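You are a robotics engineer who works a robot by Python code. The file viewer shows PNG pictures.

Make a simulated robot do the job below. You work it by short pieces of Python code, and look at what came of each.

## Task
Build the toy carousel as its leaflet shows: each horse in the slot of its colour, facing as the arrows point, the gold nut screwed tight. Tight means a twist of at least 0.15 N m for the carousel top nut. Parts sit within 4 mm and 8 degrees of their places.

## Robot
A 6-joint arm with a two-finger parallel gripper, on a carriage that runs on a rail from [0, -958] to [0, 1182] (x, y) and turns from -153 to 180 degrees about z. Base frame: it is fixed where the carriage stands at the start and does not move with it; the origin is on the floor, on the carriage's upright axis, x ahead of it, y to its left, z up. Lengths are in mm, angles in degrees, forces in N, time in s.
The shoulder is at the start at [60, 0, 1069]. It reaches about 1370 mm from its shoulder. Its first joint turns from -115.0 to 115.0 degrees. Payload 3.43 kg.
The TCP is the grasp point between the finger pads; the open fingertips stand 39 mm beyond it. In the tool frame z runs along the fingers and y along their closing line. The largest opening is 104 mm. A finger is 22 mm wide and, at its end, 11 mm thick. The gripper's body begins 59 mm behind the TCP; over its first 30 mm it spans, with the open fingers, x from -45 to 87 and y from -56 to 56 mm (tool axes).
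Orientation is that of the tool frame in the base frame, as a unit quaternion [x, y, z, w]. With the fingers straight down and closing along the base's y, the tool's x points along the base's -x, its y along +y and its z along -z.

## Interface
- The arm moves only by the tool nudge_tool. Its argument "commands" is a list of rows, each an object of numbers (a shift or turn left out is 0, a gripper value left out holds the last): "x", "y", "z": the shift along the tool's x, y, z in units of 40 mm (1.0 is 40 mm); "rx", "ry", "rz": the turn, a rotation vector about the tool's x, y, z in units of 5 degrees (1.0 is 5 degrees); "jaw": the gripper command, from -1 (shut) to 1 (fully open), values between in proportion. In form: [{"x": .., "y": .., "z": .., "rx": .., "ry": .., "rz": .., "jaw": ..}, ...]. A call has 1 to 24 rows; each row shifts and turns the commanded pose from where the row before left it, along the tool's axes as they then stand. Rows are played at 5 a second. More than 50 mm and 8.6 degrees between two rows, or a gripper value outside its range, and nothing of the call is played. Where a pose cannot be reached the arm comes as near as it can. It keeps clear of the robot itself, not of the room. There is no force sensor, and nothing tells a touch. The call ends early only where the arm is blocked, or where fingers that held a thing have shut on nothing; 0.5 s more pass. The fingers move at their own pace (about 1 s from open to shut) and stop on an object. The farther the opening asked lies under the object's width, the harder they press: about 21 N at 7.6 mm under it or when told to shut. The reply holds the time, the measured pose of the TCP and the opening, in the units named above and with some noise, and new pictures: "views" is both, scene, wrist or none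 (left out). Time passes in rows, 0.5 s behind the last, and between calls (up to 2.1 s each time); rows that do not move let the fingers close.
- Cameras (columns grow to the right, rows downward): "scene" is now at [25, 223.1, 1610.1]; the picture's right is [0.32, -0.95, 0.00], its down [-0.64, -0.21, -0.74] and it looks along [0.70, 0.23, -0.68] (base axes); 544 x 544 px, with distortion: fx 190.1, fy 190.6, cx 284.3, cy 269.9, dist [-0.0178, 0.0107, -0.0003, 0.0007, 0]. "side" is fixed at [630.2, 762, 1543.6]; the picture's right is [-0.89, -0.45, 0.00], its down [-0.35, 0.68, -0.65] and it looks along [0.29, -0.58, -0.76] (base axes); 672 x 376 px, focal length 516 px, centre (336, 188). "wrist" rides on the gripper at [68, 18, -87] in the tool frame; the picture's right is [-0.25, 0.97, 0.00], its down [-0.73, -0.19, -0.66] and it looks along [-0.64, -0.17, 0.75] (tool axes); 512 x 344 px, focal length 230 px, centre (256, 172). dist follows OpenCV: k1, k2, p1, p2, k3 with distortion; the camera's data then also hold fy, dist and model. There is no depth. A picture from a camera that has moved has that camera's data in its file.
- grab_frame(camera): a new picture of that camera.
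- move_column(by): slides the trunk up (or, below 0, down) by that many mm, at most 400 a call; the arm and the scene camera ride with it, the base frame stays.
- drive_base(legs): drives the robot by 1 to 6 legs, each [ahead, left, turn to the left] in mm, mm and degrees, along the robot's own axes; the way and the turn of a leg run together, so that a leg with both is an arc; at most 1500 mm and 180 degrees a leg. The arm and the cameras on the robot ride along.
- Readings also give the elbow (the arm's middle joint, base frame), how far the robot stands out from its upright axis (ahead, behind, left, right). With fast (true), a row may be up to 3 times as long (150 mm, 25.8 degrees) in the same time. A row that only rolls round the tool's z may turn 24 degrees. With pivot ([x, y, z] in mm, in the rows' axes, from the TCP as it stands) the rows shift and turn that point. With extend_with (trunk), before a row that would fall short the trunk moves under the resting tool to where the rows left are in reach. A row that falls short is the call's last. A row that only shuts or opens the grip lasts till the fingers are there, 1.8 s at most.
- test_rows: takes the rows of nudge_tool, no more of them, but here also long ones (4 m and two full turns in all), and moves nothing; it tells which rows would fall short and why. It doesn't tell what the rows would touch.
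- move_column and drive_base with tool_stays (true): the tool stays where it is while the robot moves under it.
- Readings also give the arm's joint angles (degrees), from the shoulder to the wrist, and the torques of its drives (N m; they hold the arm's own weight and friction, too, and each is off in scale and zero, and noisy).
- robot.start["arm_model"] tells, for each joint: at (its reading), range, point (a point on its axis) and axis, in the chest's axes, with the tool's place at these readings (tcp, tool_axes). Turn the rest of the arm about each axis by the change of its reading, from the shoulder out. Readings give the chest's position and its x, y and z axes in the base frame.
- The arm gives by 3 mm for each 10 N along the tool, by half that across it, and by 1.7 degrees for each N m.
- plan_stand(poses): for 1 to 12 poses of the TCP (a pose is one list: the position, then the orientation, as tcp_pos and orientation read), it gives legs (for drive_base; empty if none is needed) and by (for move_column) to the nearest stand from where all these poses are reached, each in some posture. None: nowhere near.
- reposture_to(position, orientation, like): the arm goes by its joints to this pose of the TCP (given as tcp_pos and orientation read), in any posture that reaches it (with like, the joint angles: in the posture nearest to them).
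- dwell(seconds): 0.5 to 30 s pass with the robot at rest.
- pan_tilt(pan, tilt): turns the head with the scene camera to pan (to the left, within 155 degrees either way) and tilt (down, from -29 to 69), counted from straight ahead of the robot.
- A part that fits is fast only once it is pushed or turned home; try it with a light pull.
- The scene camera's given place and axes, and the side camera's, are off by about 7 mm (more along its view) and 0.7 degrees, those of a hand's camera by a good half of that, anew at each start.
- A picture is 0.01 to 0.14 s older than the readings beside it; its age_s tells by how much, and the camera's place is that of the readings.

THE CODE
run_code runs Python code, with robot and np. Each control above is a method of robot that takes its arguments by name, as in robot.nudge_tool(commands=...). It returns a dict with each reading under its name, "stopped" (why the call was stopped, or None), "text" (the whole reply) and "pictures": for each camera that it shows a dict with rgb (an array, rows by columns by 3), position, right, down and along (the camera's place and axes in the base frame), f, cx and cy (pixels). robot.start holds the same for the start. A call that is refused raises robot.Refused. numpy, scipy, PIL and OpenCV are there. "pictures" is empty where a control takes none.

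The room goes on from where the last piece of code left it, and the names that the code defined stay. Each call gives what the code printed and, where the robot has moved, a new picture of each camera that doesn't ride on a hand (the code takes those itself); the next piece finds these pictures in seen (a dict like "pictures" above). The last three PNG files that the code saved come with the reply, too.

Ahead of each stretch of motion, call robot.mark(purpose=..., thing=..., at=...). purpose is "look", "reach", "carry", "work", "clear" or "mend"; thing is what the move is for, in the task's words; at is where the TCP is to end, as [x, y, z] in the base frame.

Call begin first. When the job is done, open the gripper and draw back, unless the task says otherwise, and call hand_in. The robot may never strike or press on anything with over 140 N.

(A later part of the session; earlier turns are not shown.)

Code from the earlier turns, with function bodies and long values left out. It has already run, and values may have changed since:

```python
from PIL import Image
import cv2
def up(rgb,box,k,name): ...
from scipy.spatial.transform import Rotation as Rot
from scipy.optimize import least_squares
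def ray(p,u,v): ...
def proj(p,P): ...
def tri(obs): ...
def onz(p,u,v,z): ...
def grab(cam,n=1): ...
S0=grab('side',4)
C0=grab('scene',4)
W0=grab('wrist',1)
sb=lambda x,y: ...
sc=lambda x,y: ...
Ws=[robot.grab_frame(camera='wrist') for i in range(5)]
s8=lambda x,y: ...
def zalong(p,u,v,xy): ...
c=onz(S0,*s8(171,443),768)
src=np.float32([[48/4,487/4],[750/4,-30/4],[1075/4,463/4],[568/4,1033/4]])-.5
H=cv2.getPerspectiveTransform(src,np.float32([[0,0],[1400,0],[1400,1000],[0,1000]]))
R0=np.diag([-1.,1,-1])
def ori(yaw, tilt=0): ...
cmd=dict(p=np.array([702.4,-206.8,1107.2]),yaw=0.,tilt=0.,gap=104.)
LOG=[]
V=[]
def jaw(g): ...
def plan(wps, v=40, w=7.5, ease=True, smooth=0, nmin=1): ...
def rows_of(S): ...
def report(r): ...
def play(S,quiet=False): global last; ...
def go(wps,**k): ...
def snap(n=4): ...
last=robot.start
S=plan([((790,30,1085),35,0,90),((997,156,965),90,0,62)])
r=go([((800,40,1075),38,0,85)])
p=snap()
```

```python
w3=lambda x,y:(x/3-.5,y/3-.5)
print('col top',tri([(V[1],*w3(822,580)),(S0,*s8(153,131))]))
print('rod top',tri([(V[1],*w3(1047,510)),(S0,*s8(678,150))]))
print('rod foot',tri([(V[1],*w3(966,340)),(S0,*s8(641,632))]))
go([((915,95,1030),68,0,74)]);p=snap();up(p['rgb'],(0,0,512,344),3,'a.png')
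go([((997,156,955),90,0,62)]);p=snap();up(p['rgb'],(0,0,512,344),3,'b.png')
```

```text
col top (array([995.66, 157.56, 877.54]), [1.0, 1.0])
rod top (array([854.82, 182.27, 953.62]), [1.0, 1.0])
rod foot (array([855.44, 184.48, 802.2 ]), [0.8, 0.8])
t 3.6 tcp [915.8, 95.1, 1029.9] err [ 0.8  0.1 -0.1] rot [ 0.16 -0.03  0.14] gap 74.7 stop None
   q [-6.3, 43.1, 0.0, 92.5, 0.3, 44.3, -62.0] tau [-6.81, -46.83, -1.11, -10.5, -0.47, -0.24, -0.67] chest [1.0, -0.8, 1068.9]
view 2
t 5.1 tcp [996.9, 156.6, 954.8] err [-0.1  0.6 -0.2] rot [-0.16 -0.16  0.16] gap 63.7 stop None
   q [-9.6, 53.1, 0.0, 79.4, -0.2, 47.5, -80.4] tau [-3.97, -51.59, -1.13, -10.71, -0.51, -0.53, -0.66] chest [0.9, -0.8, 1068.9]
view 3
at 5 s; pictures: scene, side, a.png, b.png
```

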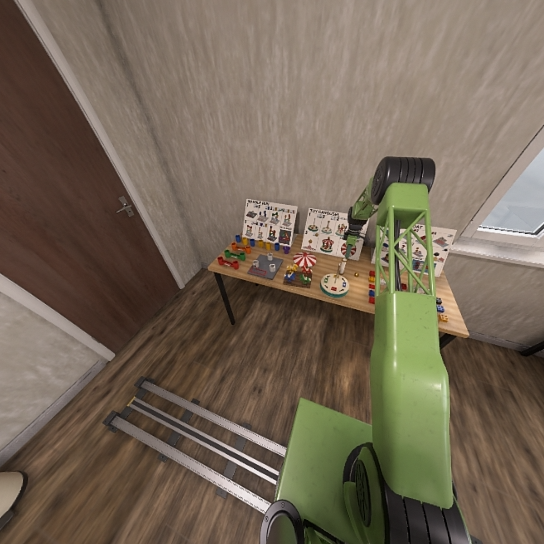

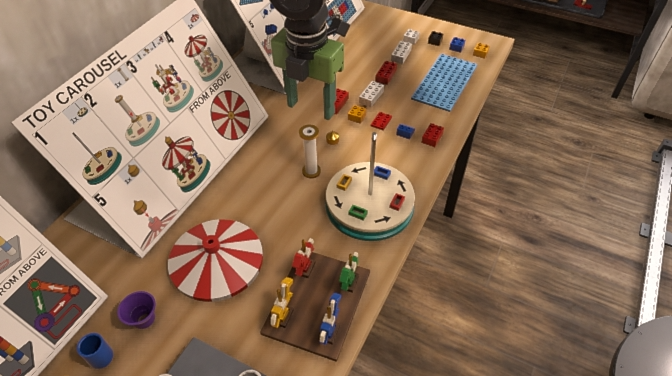

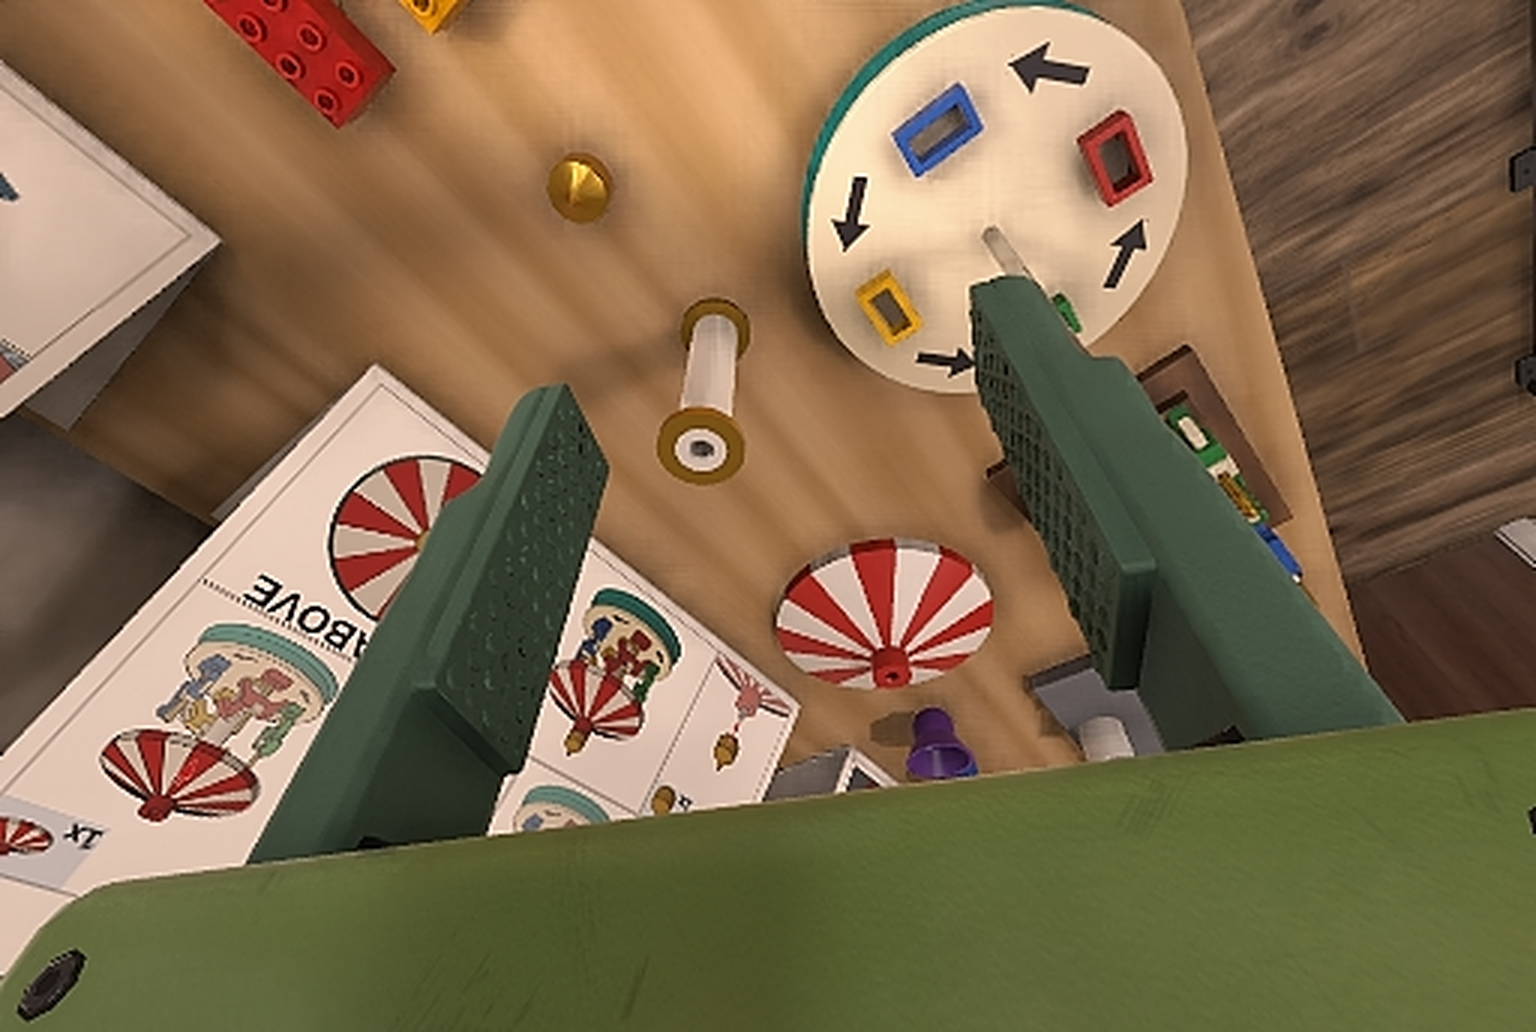

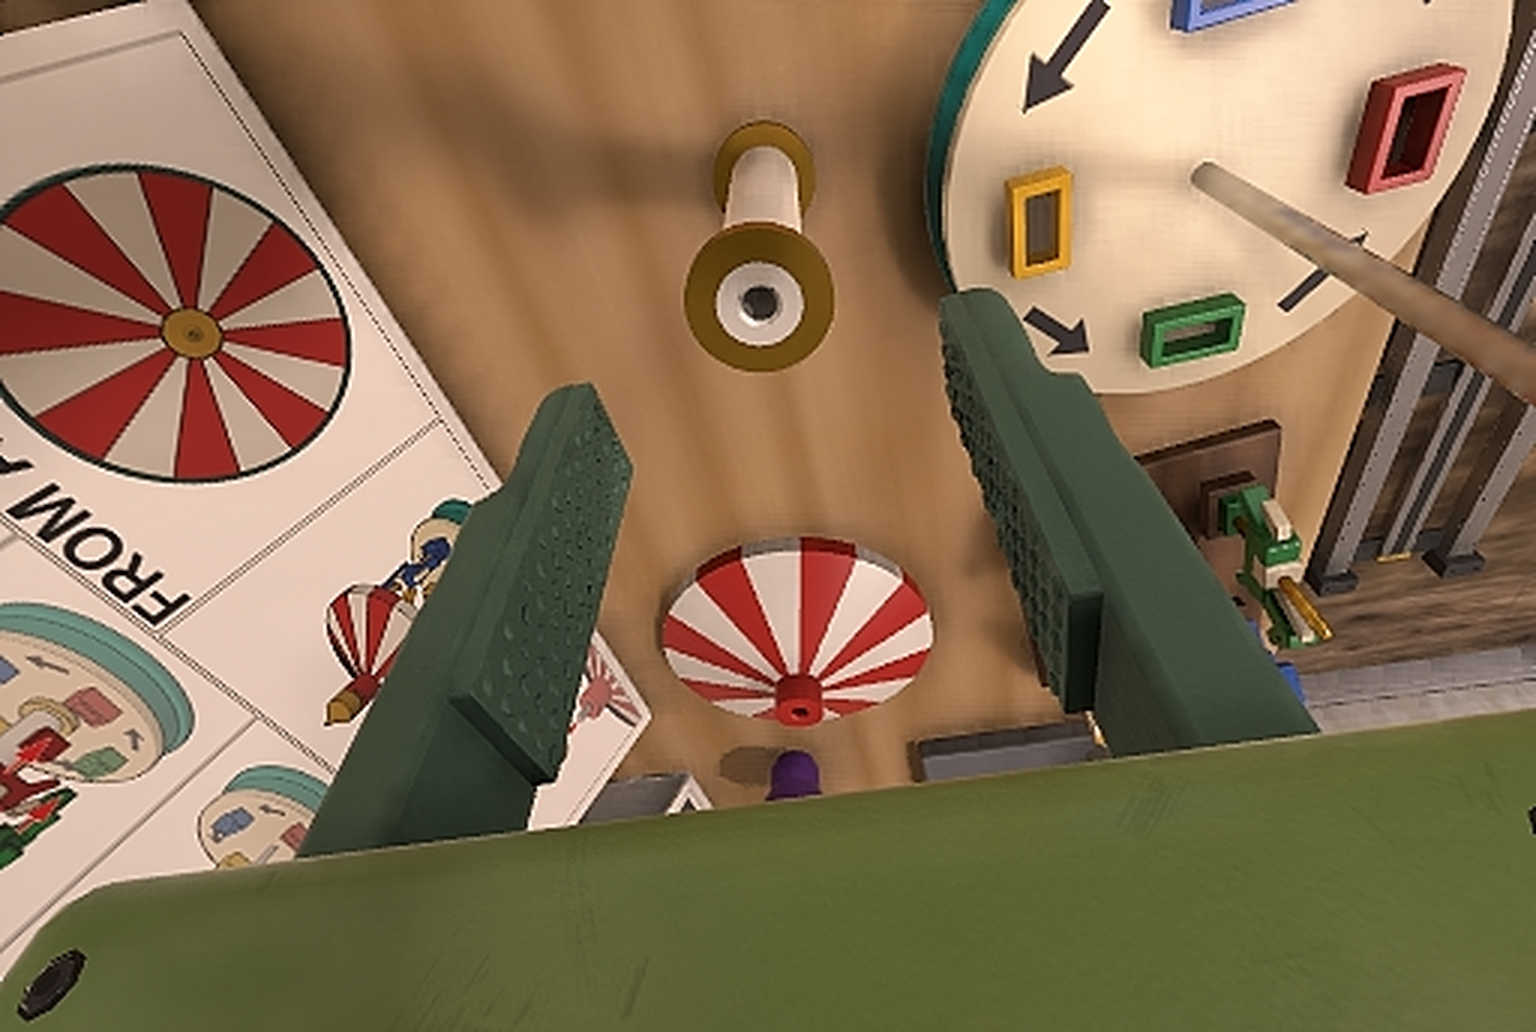

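```python
# nominal hand-eye from readings
def meas(r): return np.array(r['tcp_pos'],float),Rot.from_quat(r['orientation']).as_matrix()
ts=[];Rs=[]
for v in V:
    t,R=meas(v['r']);ts.append(R.T@(v['position']-t));Rs.append(R.T@np.stack([v['right'],v['down'],v['along']],1))
print(np.array(ts))
HT=np.mean(ts,0);HR=Rot.from_matrix(Rs).mean().as_matrix();print(HT,HR*100)
def toolpose(v,wc=.5):
    Rm=Rot.from_matrix(np.stack([v['right'],v['down'],v['along']],1)@HR.T)
    tm=np.array(v['r']['tcp_pos'],float)
    c=v['cmd'];wc=v.get('wc',wc)
    R=Rot.from_matrix([Rm.as_matrix(),ori(c['yaw'],c['tilt'])]).mean([1-wc,wc]).as_matrix()
    return tm*(1-wc)+wc*c['p'],R
rv=lambda a:Rot.from_rotvec(np.array(a,float),degrees=True).as_matrix()
def mk(t,R,f,cx,cy): return dict(position=t,right=R[:,0],down=R[:,1],along=R[:,2],f=f,cx=cx,cy=cy)
SR=Rot.from_matrix(np.stack([S0['right'],S0['down'],S0['along']],1)).as_matrix()
def tp(P,i):
    v=V[i]
    if 'tp' not in v: v['tp']=toolpose(v)
    t,R=v['tp'];d=P.get('v%d'%i,np.zeros(6))
    return t+d[:3],rv(d[3:])@R
def cam(P,i):
    if isinstance(i,str): return mk(S0['position']+P['side'][:3],rv(P['side'][3:])@SR,S0['f'],336,188)
    t,R=tp(P,i)
    return mk(t+R@(HT+P['he'][:3]),R@rv(P['he'][3:])@HR,V[i]['f'],256,172)
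def solve(P,free,fun,pri,loss='soft_l1',show=True):
    x0=np.concatenate([np.atleast_1d(P[k]) for k in free]).astype(float);ix=np.cumsum([0]+[np.size(P[k]) for k in free])
    def un(x):
        Q=dict(P);Q.update({k:x[ix[j]:ix[j+1]] for j,k in enumerate(free)});return Q
    def res(x):
        Q=un(x+x0);r=fun(Q)
        if loss: r=r/np.sqrt(np.sqrt(1+r*r/2))
        return np.concatenate([r]+[(Q[k]-m)/s for k,(m,s) in pri.items() if k in free])
    o=least_squares(res,x0*0,diff_step=None,method='lm',max_nfev=40*len(x0))
    sd=np.sqrt(np.diag(np.linalg.pinv(o.jac.T@o.jac)));Q=un(o.x+x0)
    if show:
        for j,k in enumerate(free): print(k,Q[k],'+-',sd[ix[j]:ix[j+1]])
        print('rms',np.sqrt(np.mean(fun(Q)**2)))
    return Q
OB=[]
def add(i,k,off=(0,0),**pts):
    for n,(x,y) in pts.items(): OB.append((i,n,np.array([off[0]+x/k,off[1]+y/k])))
add(0,2,ct=(994,332),rb=(968,113),by=(957,213),bp=(625,256),tl=(727,400))
add(1,3,ct=(822,580),rb=(912,246),by=(866,399),rt=(1047,510),ch=(1084,659),br=(616,580),bl=(1033,696),lc=(694,683),bp=(375,156))
add(2,3,ct=(701,449),rb=(1008,63),by=(846,252),gr=(1145,219),ch=(892,676),br=(376,365),bl=(801,709),tl=(221,241))
add(3,3,ct=(759,304),by=(1024,113),yg=(1089,352),gr=(1368,231),ch=(800,712),bl=(652,716),lc=(193,334))
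add('s',8,(290,115),ct=(153,131),rb=(871,517),by=(490,455),yg=(412,750),gr=(810,818),rt=(678,150))
add('s',4,(150,100),ch=(241,566));add('s',4,br=(1075,463),bl=(568,1033),lc=(924,460))
P=dict(he=np.zeros(6),side=np.zeros(6))
names=sorted({n for _,n,_ in OB})
for n in names: P[n]=tri([(cam(P,i),*u) for i,m,u in OB if m==n])[0]
PRI=dict(he=(0,np.array([3,3,3,.4,.4,.4])),side=(0,np.array([6,6,6,.6,.6,.6])))
for i in range(60): PRI['v%d'%i]=(0,np.array([.35,.35,.35,.08,.08,.08]))
for i in range(4): P['v%d'%i]=np.zeros(6)
def fpts(Q):
    cs={i:cam(Q,i) for i in {o[0] for o in OB}}
    return np.concatenate([(proj(cs[i],Q[n])[0]-u)/.4 for i,n,u in OB])
P=solve(P,['he','side']+['v%d'%i for i in range(4)]+names,fpts,PRI)
```

```text
[[ 66.17  16.53 -87.2 ]
 [ 67.83  17.25 -86.04]
 [ 68.69  17.97 -87.28]
 [ 67.8   18.74 -88.06]]
[ 67.62  17.62 -87.15] [[-25.34 -72.93 -63.55]
 [ 96.74 -19.18 -16.56]
 [ -0.11 -65.67  75.42]]
he [-2.28  0.06 -0.5   0.04  0.25  0.22] +- [1.65 1.41 2.81 0.15 0.15 0.22]
side [-0.71  0.35 -2.02  0.19 -0.33  0.18] +- [3.47 4.38 4.28 0.26 0.23 0.27]
v0 [ 0.01 -0.05 -0.07 -0.02  0.01 -0.01] +- [0.35 0.35 0.35 0.07 0.08 0.07]
v1 [ 0.    0.06  0.12  0.03 -0.01  0.02] +- [0.33 0.33 0.33 0.07 0.07 0.07]
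v2 [-0.01 -0.01 -0.11 -0.03  0.01 -0.02] +- [0.31 0.31 0.33 0.07 0.07 0.07]
v3 [-0.   -0.    0.07  0.01  0.   -0.  ] +- [0.33 0.33 0.33 0.07 0.08 0.07]
bl [1167.05  480.23  766.38] +- [2.51 2.42 3.82]
bp [ 903.3  -138.    769.34] +- [2.36 1.72 3.9 ]
br [1165.59   60.52  767.45] +- [2.52 2.25 4.21]
by [915.17 154.08 800.76] +- [1.16 1.2  3.29]
ch [1048.85  421.49  820.25] +- [1.84 1.92 3.4 ]
ct [1000.53  161.32  875.06] +- [1.36 1.48 3.17]
gr [801.66 221.22 799.89] +- [1.04 0.96 3.26]
lc [1198.29  144.16  822.79] +- [2.49 2.18 3.79]
rb [824.81 131.91 800.24] +- [1.05 1.06 3.36]
rt [858.23 186.66 951.83] +- [1.19 1.19 3.  ]
tl [1165.99  -25.38  767.44] +- [3.03 2.33 3.91]
yg [891.82 244.41 798.95] +- [1.18 1.21 3.31]
rms 0.7505442394423579
at 5 s; pictures: none, as the robot has not moved
```

```python
for v in V:
    c=v['cmd'];R=ori(c['yaw'],c['tilt']);Rc=np.stack([v['right'],v['down'],v['along']],1)
    print(R.T@(v['position']-c['p']), 'cam-derived tcp err',v['position']-Rc@HR.T@np.array([68,17.7,-87.1])-c['p'],'tcp err',np.array(v['r']['tcp_pos'])-c['p'],Rot.from_matrix(Rc@HR.T@R.T).as_rotvec(degrees=True))
am=robot.start['arm_model']
def fk(q):
    T=np.eye(4)
    for a,q0,pt,ax in zip(q,am['at'],am['point'],am['axis']):
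        R=rv(np.array(ax)*(a-q0));M=np.eye(4);M[:3,:3]=R;M[:3,3]=np.array(pt)-R@np.array(pt);T=T@M
    return T[:3,:3]@np.array(am['tcp'])+T[:3,3]
for v in V: print(fk(v['r']['joint angles'])+v['r']['chest position']-v['cmd']['p'])
up(V[3]['rgb'],(210,30,300,135),10,'a.png')
up(V[3]['rgb'],(300,0,512,140),7,'b.png')
up(seen['side']['rgb'],(255,0,375,190),6,'c.png')
S3=grab('side',4)
```

```text
[ 67.2  16.3 -87.4] cam-derived tcp err [ 0.76 -1.34  0.26] tcp err [-1.  -0.1  0.2] [-0.04  0.04  0.1 ]
[ 69.14  17.09 -85.6 ] cam-derived tcp err [-0.47 -1.02 -1.41] tcp err [-0.8 -0.8 -0.3] [ 0.04 -0.06  0.09]
[ 68.58  17.05 -87.  ] cam-derived tcp err [ 0.39 -0.25  0.25] tcp err [ 0.8  0.1 -0.1] [ 0.28 -0.1   0.15]
[ 67.   18.9 -88. ] cam-derived tcp err [-1.17  0.7   0.67] tcp err [-0.1  0.6 -0.2] [-0.23 -0.14  0.15]
[ 1.33 -0.22 -0.56]
[ 0.35 -1.86 -0.51]
[ 1.43 -0.61  0.29]
[ 0.83  1.06 -0.01]
at 5 s; pictures: a.png, b.png, c.png
```

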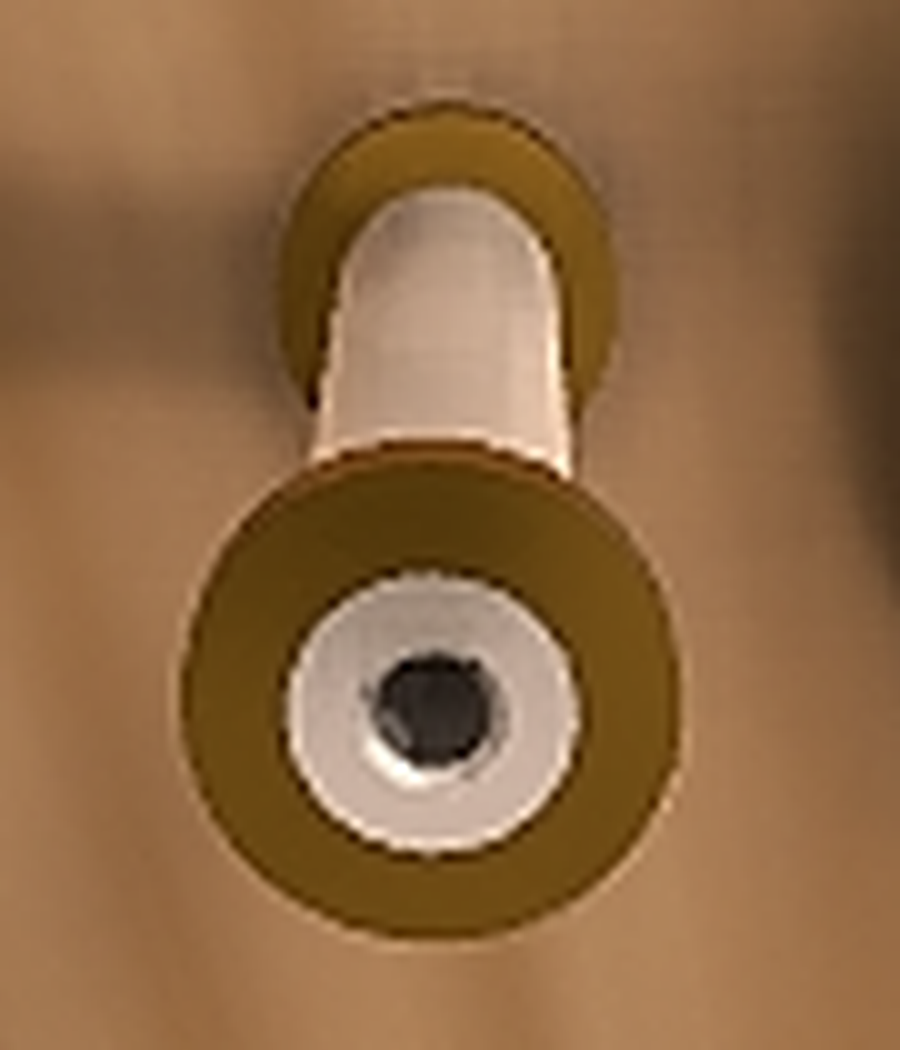

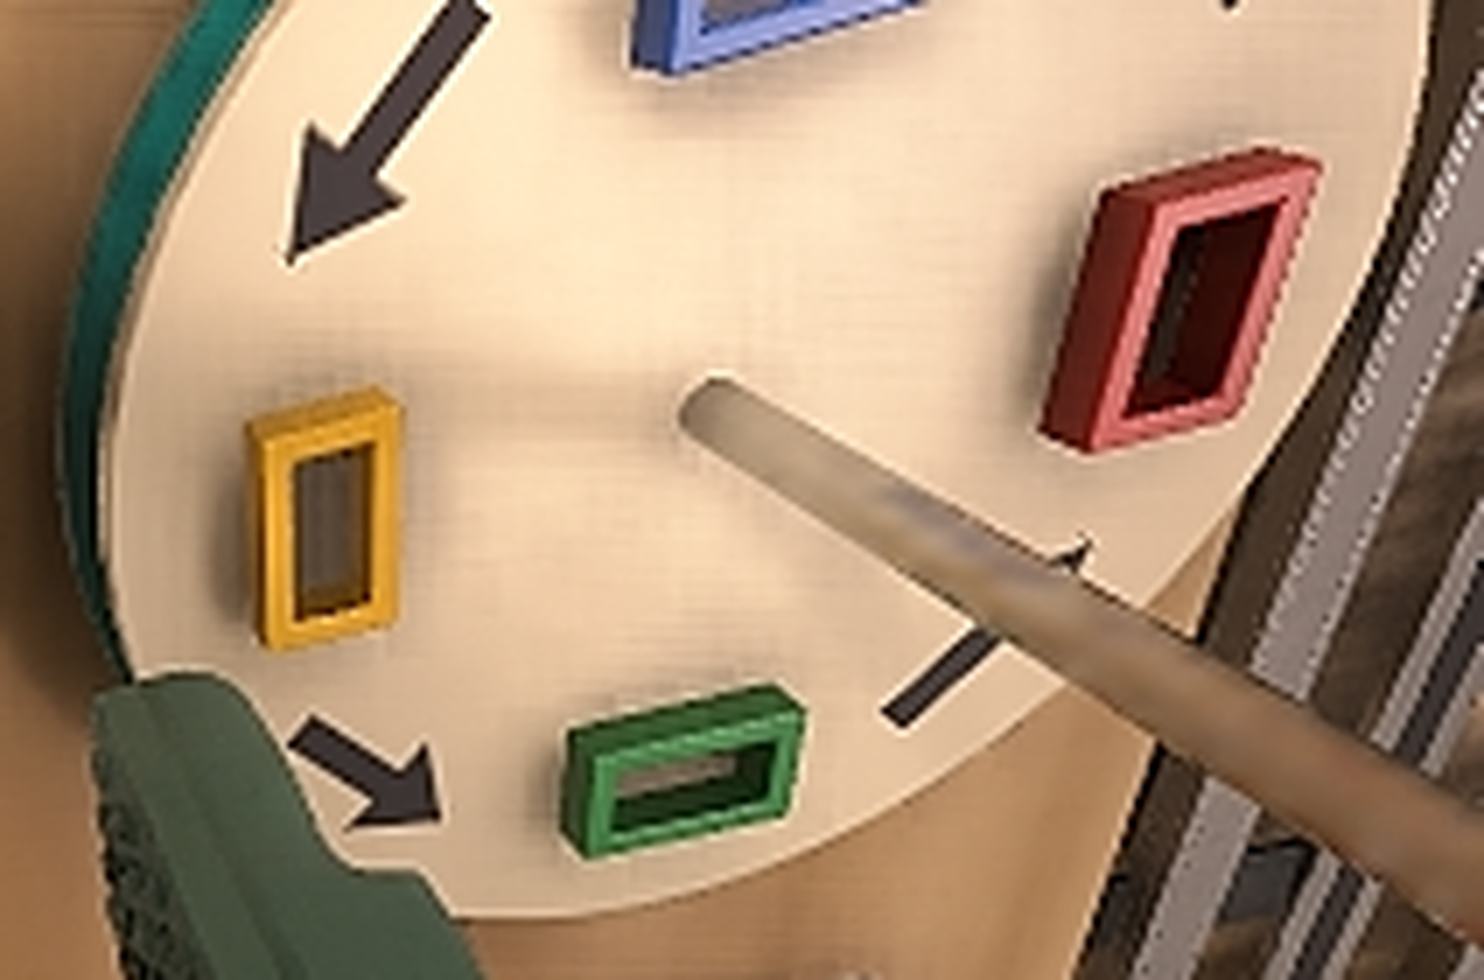

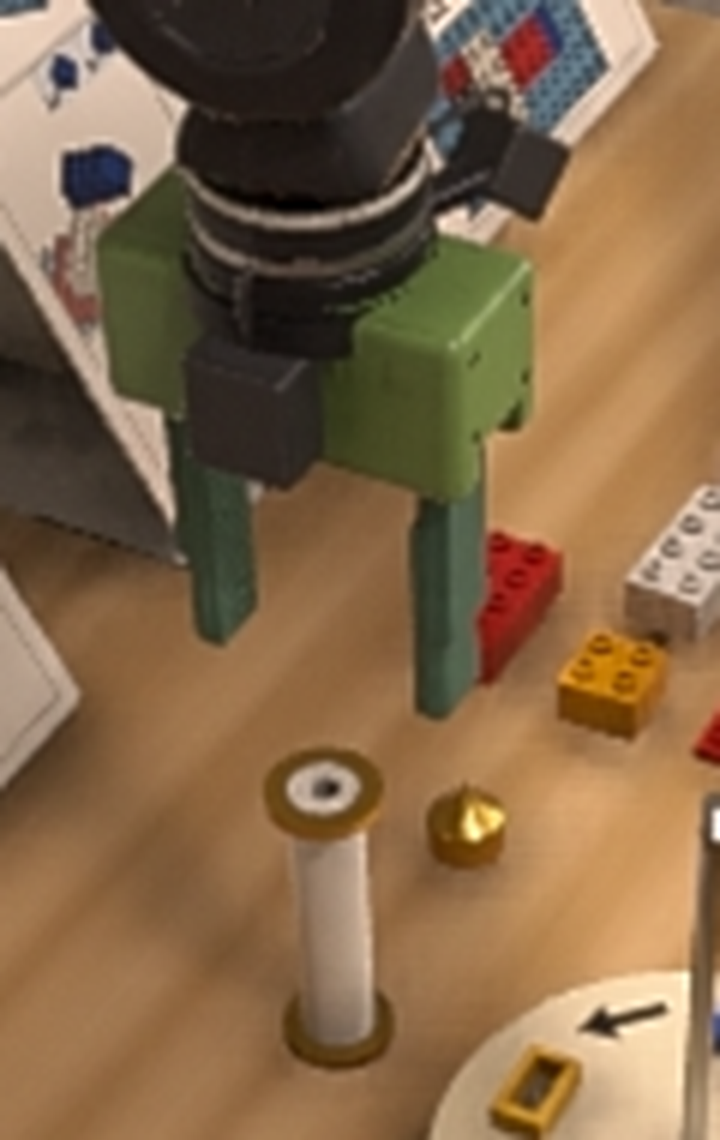

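```python
def gam(rgb,g=.6): return (255*(rgb/255.)**g).astype(np.uint8)
up(gam(V[0]['rgb']),(90,60,450,280),4,'a.png')
up(gam(V[3]['rgb']),(130,80,390,280),6,'b.png')
```

```text
at 5 s; pictures: a.png, b.png
```

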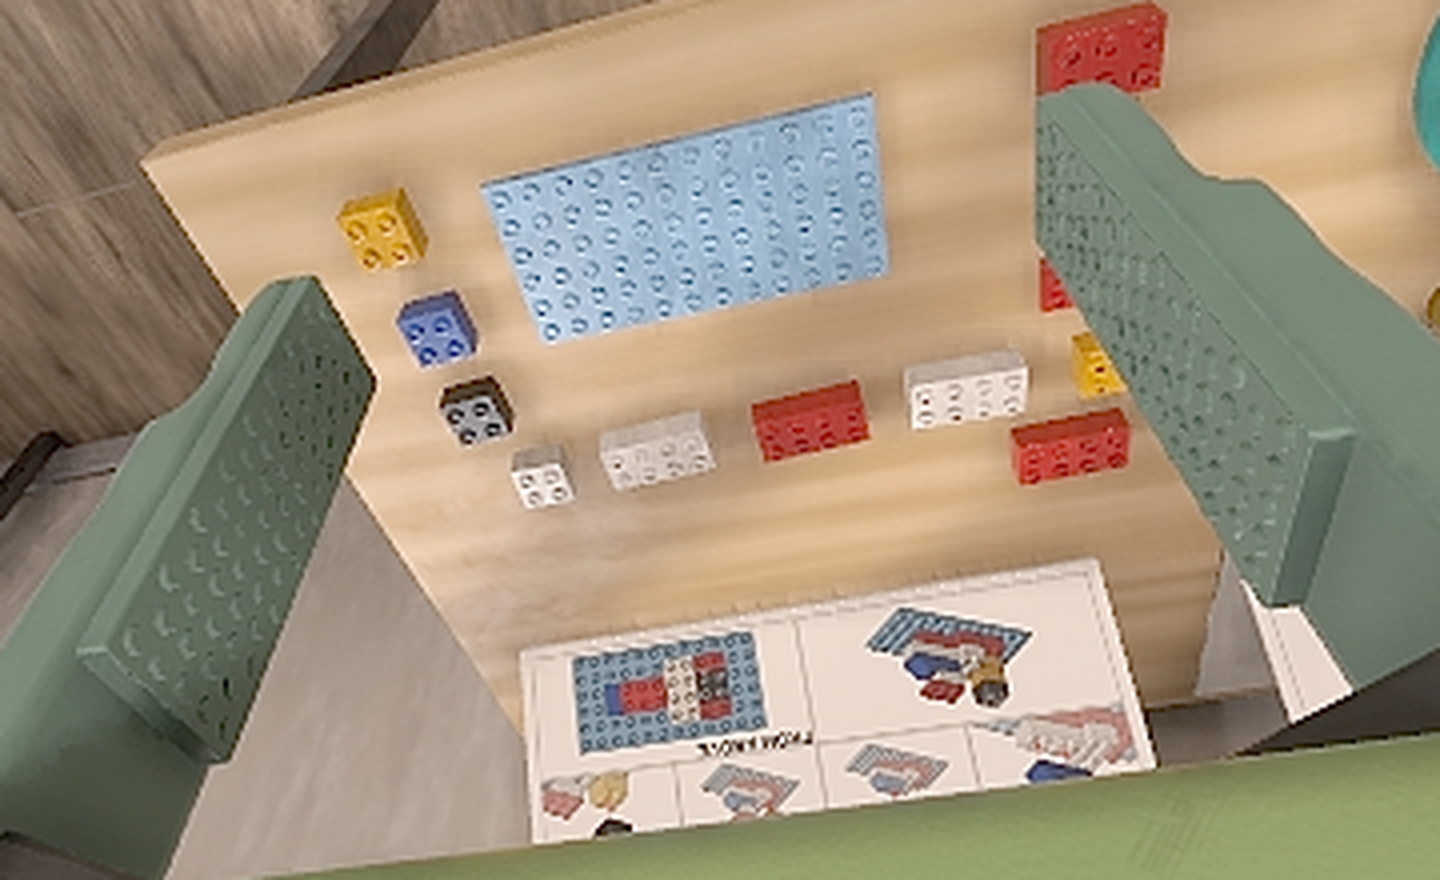

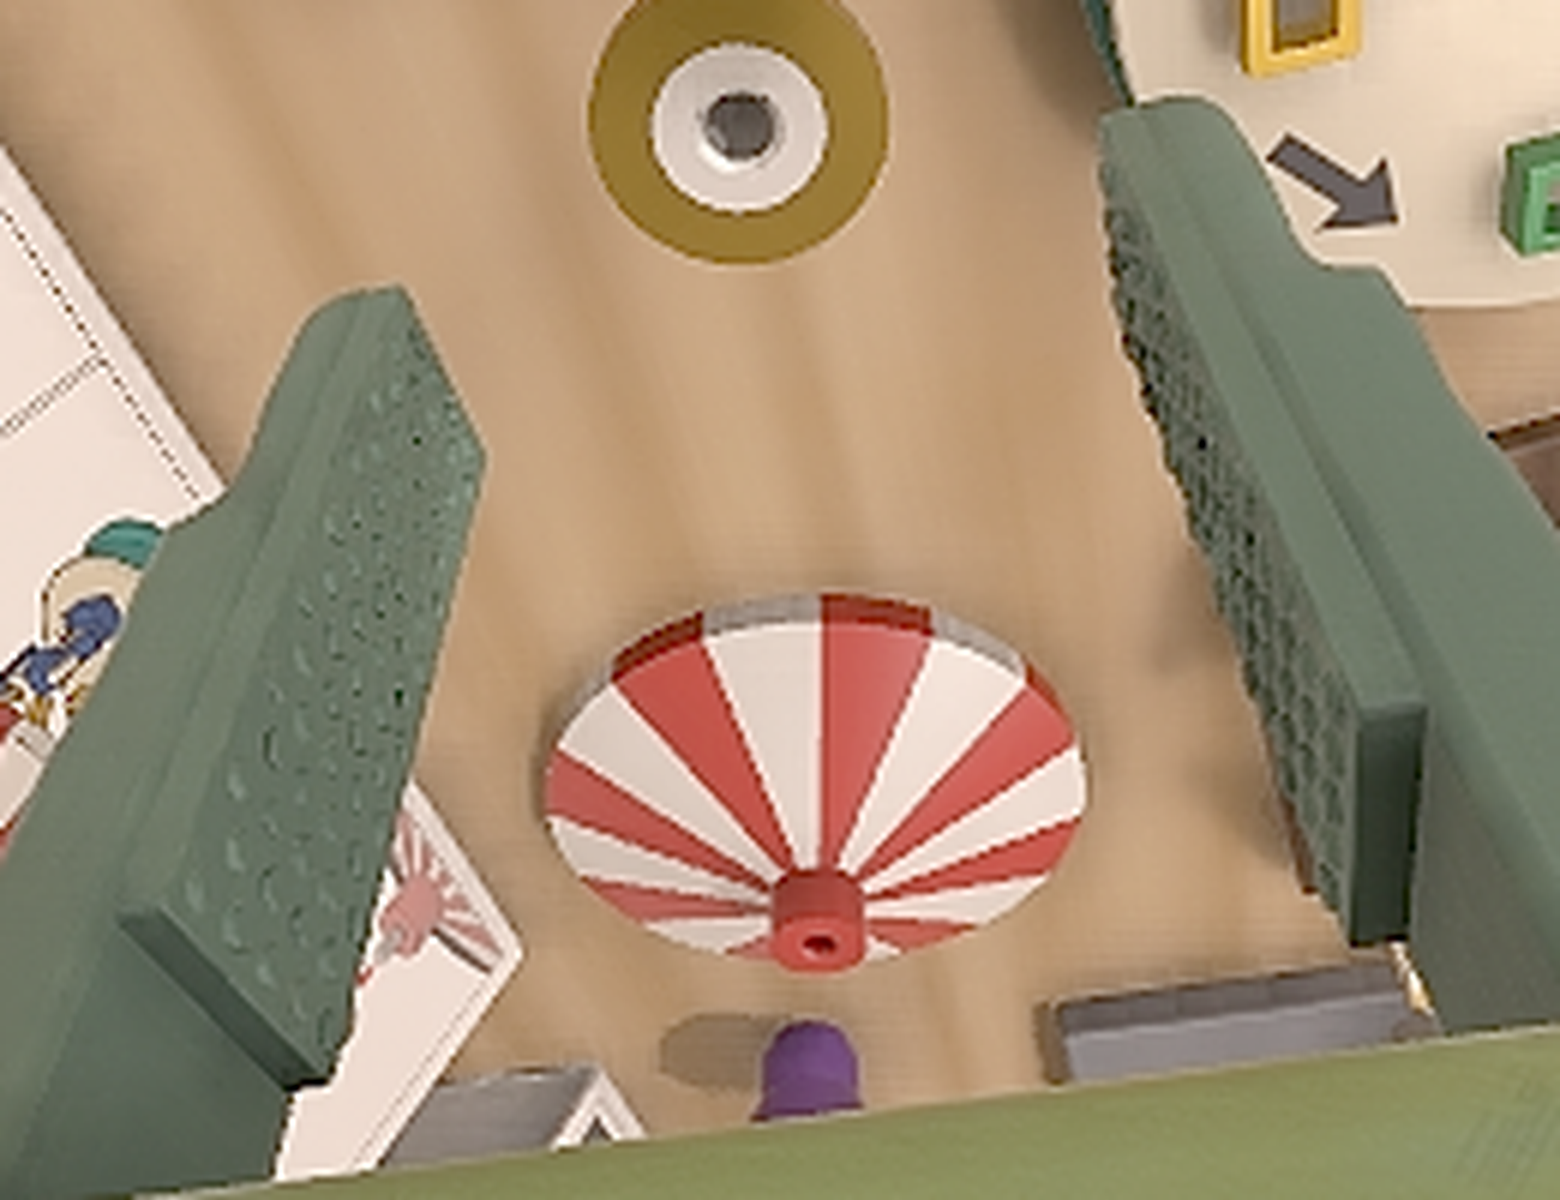

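```python
FO=[]
def addf(g,k,off,L):
    for sx,sy,tip,x,y in L: FO.append((g,sx,sy,tip,np.array([off[0]+x/k,off[1]+y/k])))
addf(104.1,4,(90,60),[(1,-1,1,316,274),(-1,-1,1,378,382),(1,-1,0,104,652),(-1,-1,0,228,759),(1,1,1,1037,97),(-1,1,1,1036,243),(1,1,0,1313,436),(-1,1,0,1270,606)])
addf(63.7,6,(130,80),[(1,-1,1,403,283),(-1,-1,1,489,452),(1,-1,0,162,909),(-1,-1,0,333,1080),(1,1,1,1100,114),(1,1,0,1360,712),(-1,1,0,1348,948)])
def tcam(Q): return mk(HT+Q['he'][:3],rv(Q['he'][3:])@HR,V[0]['f'],256,172)
def ffing(Q):
    c=tcam(Q);w,zt,zr,dg=Q['pad']
    return np.concatenate([(proj(c,[sx*w,sy*(g/2+dg),zt if tip else zr])[0]-u)/.6 for g,sx,sy,tip,u in FO])
P['pad']=np.array([11,39,-15,0.]);PRI['pad']=(np.array([11,39,-15,0.]),np.array([1,5,30,.5]))
P=solve(P,['he','pad','side']+['v%d'%i for i in range(4)]+names,lambda Q:np.r_[fpts(Q),ffing(Q)],PRI)
print(ffing(P)*.6)
def draw(rgb,c,polys,box,k,name,pts=(),g=1):
    im=np.array(Image.fromarray(gam(rgb,g)).crop(box).resize(((box[2]-box[0])*k,(box[3]-box[1])*k),Image.BICUBIC))
    for L in polys:
        u=(proj(c,L)-box[:2])*k-.5
        cv2.polylines(im,[np.round(u*16).astype(np.int32)],False,(0,255,255),1,cv2.LINE_AA,4)
    for u in pts: cv2.circle(im,tuple(np.round(((np.array(u)-box[:2])*k-.5)*16).astype(int).tolist()),24,(255,0,255),-1,cv2.LINE_AA,4)
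    if name: Image.fromarray(im).save(name)
    return im
t,R=tp(P,3)
pads=[np.array([[11,s*31.8,-15],[11,s*31.8,39],[-11,s*31.8,39],[-11,s*31.8,-15]])@R.T+t for s in(1,-1)]
draw(S3['rgb'],cam(P,'s'),pads,(270,50,350,150),10,'a.png')
```

```text
he [-0.29  0.06  0.7   0.12  0.17  0.42] +- [0.55 0.35 2.44 0.1  0.11 0.13]
pad [ 10.72  36.35 -32.95   1.58] +- [0.19 2.55 2.45 0.4 ]
side [-0.97  0.7  -1.78  0.27 -0.45  0.01] +- [3.4  4.31 4.04 0.25 0.2  0.21]
v0 [ 0.04 -0.1  -0.08 -0.03  0.01 -0.04] +- [0.34 0.34 0.34 0.07 0.07 0.07]
v1 [ 0.02  0.09  0.14  0.04 -0.02  0.03] +- [0.33 0.32 0.33 0.07 0.07 0.06]
v2 [-0.02  0.03 -0.11 -0.03  0.02 -0.02] +- [0.3  0.3  0.32 0.07 0.07 0.07]
v3 [-0.03 -0.02  0.05 -0.    0.01  0.  ] +- [0.33 0.32 0.33 0.07 0.07 0.07]
bl [1169.33  479.08  764.99] +- [1.51 1.9  3.35]
bp [ 902.02 -139.79  768.57] +- [1.57 0.88 3.32]
br [1166.62   58.05  765.53] +- [1.94 1.15 3.66]
by [915.5  152.78 798.67] +- [0.56 0.66 2.76]
ch [1050.44  420.48  818.76] +- [0.98 1.5  2.96]
ct [1001.03  159.7   873.39] +- [0.54 0.74 2.71]
gr [801.86 220.49 797.78] +- [0.76 0.76 2.76]
lc [1199.49  141.85  821.25] +- [1.86 1.09 3.3 ]
rb [824.86 130.82 798.02] +- [0.66 0.68 2.8 ]
rt [858.1  185.54 950.24] +- [0.73 0.85 2.58]
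tl [1166.05  -27.99  766.18] +- [2.38 1.17 3.44]
yg [892.4  243.48 797.01] +- [0.7  0.89 2.84]
rms 5.468208281592394
[ -0.99   2.47  -0.45   2.38  -0.39   1.64  -0.15   3.17   0.02   1.1    0.42  -0.29   0.39   0.55   0.14   1.5    1.26  -3.85   0.61  -3.8    5.63
 -15.41   3.01 -13.45  -2.26  -4.04  -6.71 -16.63  -4.59 -16.19]
at 5 s; pictures: a.png
```

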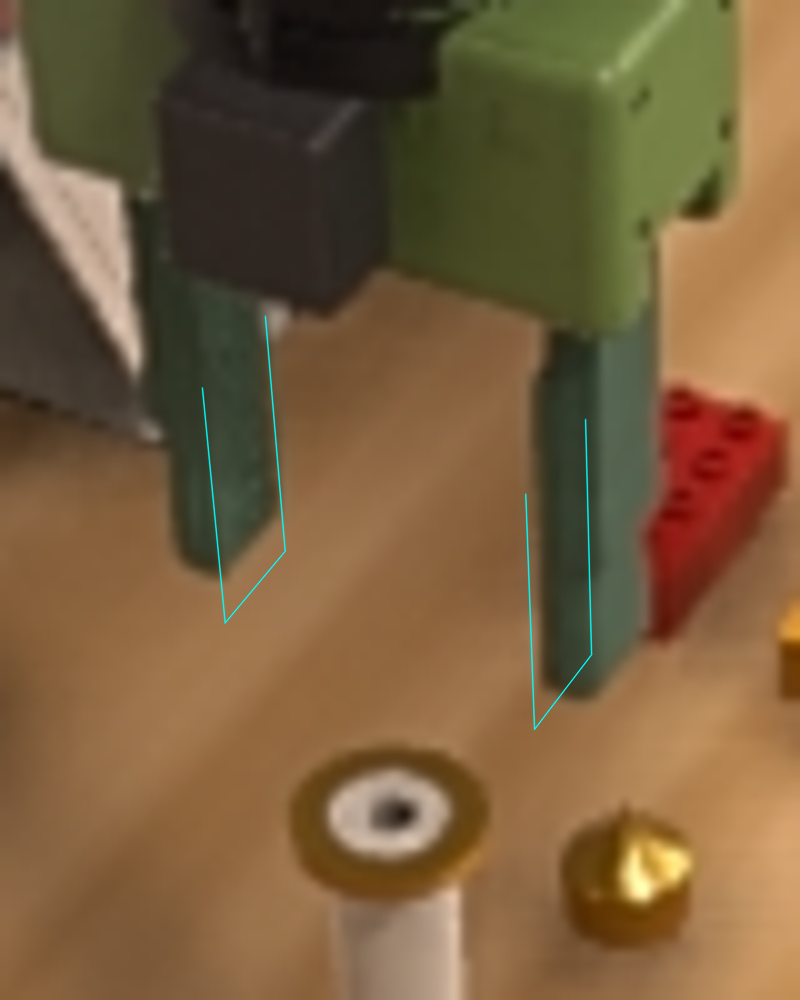

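```python
addf(86.4,3,(0,0),[(1,-1,1,541,385),(-1,-1,1,587,466),(1,-1,0,396,678),(-1,-1,0,488,761),(1,1,1,1000,273),(1,1,0,1178,541),(-1,1,0,1155,667)])
addf(74.7,3,(0,0),[(1,-1,1,567,383),(-1,-1,1,610,467),(1,-1,0,433,686),(-1,-1,0,522,769),(1,1,1,970,285),(1,1,0,1124,563),(-1,1,0,1109,688)])
GI={104.1:0,86.4:1,74.7:2,63.7:3}
def ffing(Q):
    c=tcam(Q);w,ln,dg=Q['pad']
    return np.concatenate([(proj(c,[sx*w,sy*(g/2+dg),Q['zt'][GI[g]]-(0 if tip else ln)])[0]-u)/.6 for g,sx,sy,tip,u in FO])
P['pad']=np.array([11,69,0.]);PRI['pad']=(np.array([11,69,0.]),np.array([1,30,1.]));P['zt']=np.ones(4)*37;PRI['zt']=(39,np.array([2,50,50,50]))
P=solve(P,['he','pad','zt','side']+['v%d'%i for i in range(4)]+names,lambda Q:np.r_[fpts(Q),ffing(Q)],PRI)
print(ffing(P)*.6)
```

```text
he [-1.31 -0.61  2.25  0.2   0.08  0.13] +- [0.47 0.26 1.7  0.07 0.09 0.09]
pad [10.44 69.34  0.9 ] +- [0.1  0.5  0.29]
zt [37.67 34.57 32.6  30.31] +- [1.65 1.66 1.66 1.66]
side [-2.32  1.24 -3.3   0.24 -0.46  0.19] +- [3.3  4.32 3.91 0.25 0.19 0.21]
v0 [ 0.09 -0.06 -0.02 -0.01 -0.02 -0.04] +- [0.34 0.34 0.34 0.07 0.07 0.07]
v1 [-0.06  0.11  0.09  0.05  0.01  0.03] +- [0.33 0.32 0.33 0.06 0.06 0.06]
v2 [-0.07 -0.04 -0.14 -0.04  0.03 -0.02] +- [0.3  0.3  0.32 0.07 0.07 0.07]
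v3 [ 0.05 -0.01  0.07 -0.   -0.01 -0.  ] +- [0.33 0.31 0.32 0.07 0.07 0.07]
bl [1168.43  481.2   764.58] +- [1.42 1.82 2.61]
bp [ 905.15 -139.29  765.7 ] +- [1.36 0.83 2.82]
br [1167.3    60.41  765.26] +- [1.91 0.96 2.96]
by [916.36 153.79 797.52] +- [0.5  0.6  2.06]
ch [1049.94  422.16  817.92] +- [0.93 1.44 2.23]
ct [1001.66  161.04  872.24] +- [0.52 0.66 1.99]
gr [802.4  221.   796.34] +- [0.73 0.75 2.05]
lc [1199.77  144.22  820.69] +- [1.82 0.9  2.58]
rb [825.65 131.38 796.47] +- [0.64 0.63 2.13]
rt [858.72 186.32 948.89] +- [0.71 0.83 1.92]
tl [1168.72  -25.75  764.19] +- [2.29 0.98 2.94]
yg [892.77 244.39 795.76] +- [0.68 0.87 2.13]
rms 0.85978133679628
[-0.28  0.25 -0.21 -0.11  0.04 -0.47 -0.36  0.94 -0.15 -0.11  0.06 -2.04  0.38 -0.41 -0.07 -0.01 -0.14  0.31 -0.53  0.56  0.21 -0.37 -0.65  0.8
 -0.13  0.28  0.37 -0.53  0.99 -0.68  0.38 -0.23 -0.04  0.16  1.13 -0.22 -0.06  0.94  0.13 -0.38 -0.74  0.68 -0.07  0.02  0.05 -0.08  0.13 -0.18
  1.05 -0.74 -0.09  0.88 -0.35 -0.11 -0.85  1.56  0.06  0.15]
at 5 s; pictures: none, as the robot has not moved
```

```python
robot.mark(purpose='reach',thing='carousel column',at=[1001.6,161,877])
go([((1001.6,161,915),90,0,56),((1001.6,161,877),90,0,52)],v=30)
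p=snap();up(p['rgb'],(0,0,512,344),3,'a.png')
def grip(g,quiet=False):
    return play(np.array([np.r_[cmd['p'],cmd['yaw'],cmd['tilt'],x] for x in (cmd['gap'],g)]),quiet)
grip(0)
p=snap();up(p['rgb'],(0,0,512,344),3,'b.png')
S5=grab('side',4);up(S5['rgb'],(265,70,365,190),8,'c.png')
```

```text
t 6.4 tcp [1001.1, 161.3, 877.0] err [-0.5  0.3  0. ] rot [-0.16  0.    0.16] gap 53.0 stop None
   q [-9.8, 57.8, 0.0, 79.4, -0.3, 42.8, -80.1] tau [-5.94, -53.06, -0.39, -10.51, -0.47, -0.38, -0.59] chest [1.1, -0.7, 1068.9]
view 4
t 7.0 tcp [1001.1, 161.3, 876.7] err [-0.5  0.3 -0.3] rot [-0.16  0.    0.16] gap 37.3 stop None
   q [-9.8, 57.8, 0.0, 79.4, -0.3, 42.8, -80.1] tau [-7.39, -54.57, -1.05, -11.93, -0.55, -0.29, -0.59] chest [1.2, -0.7, 1068.8]
view 5
at 7 s; pictures: scene, side, a.png, b.png, c.png
```

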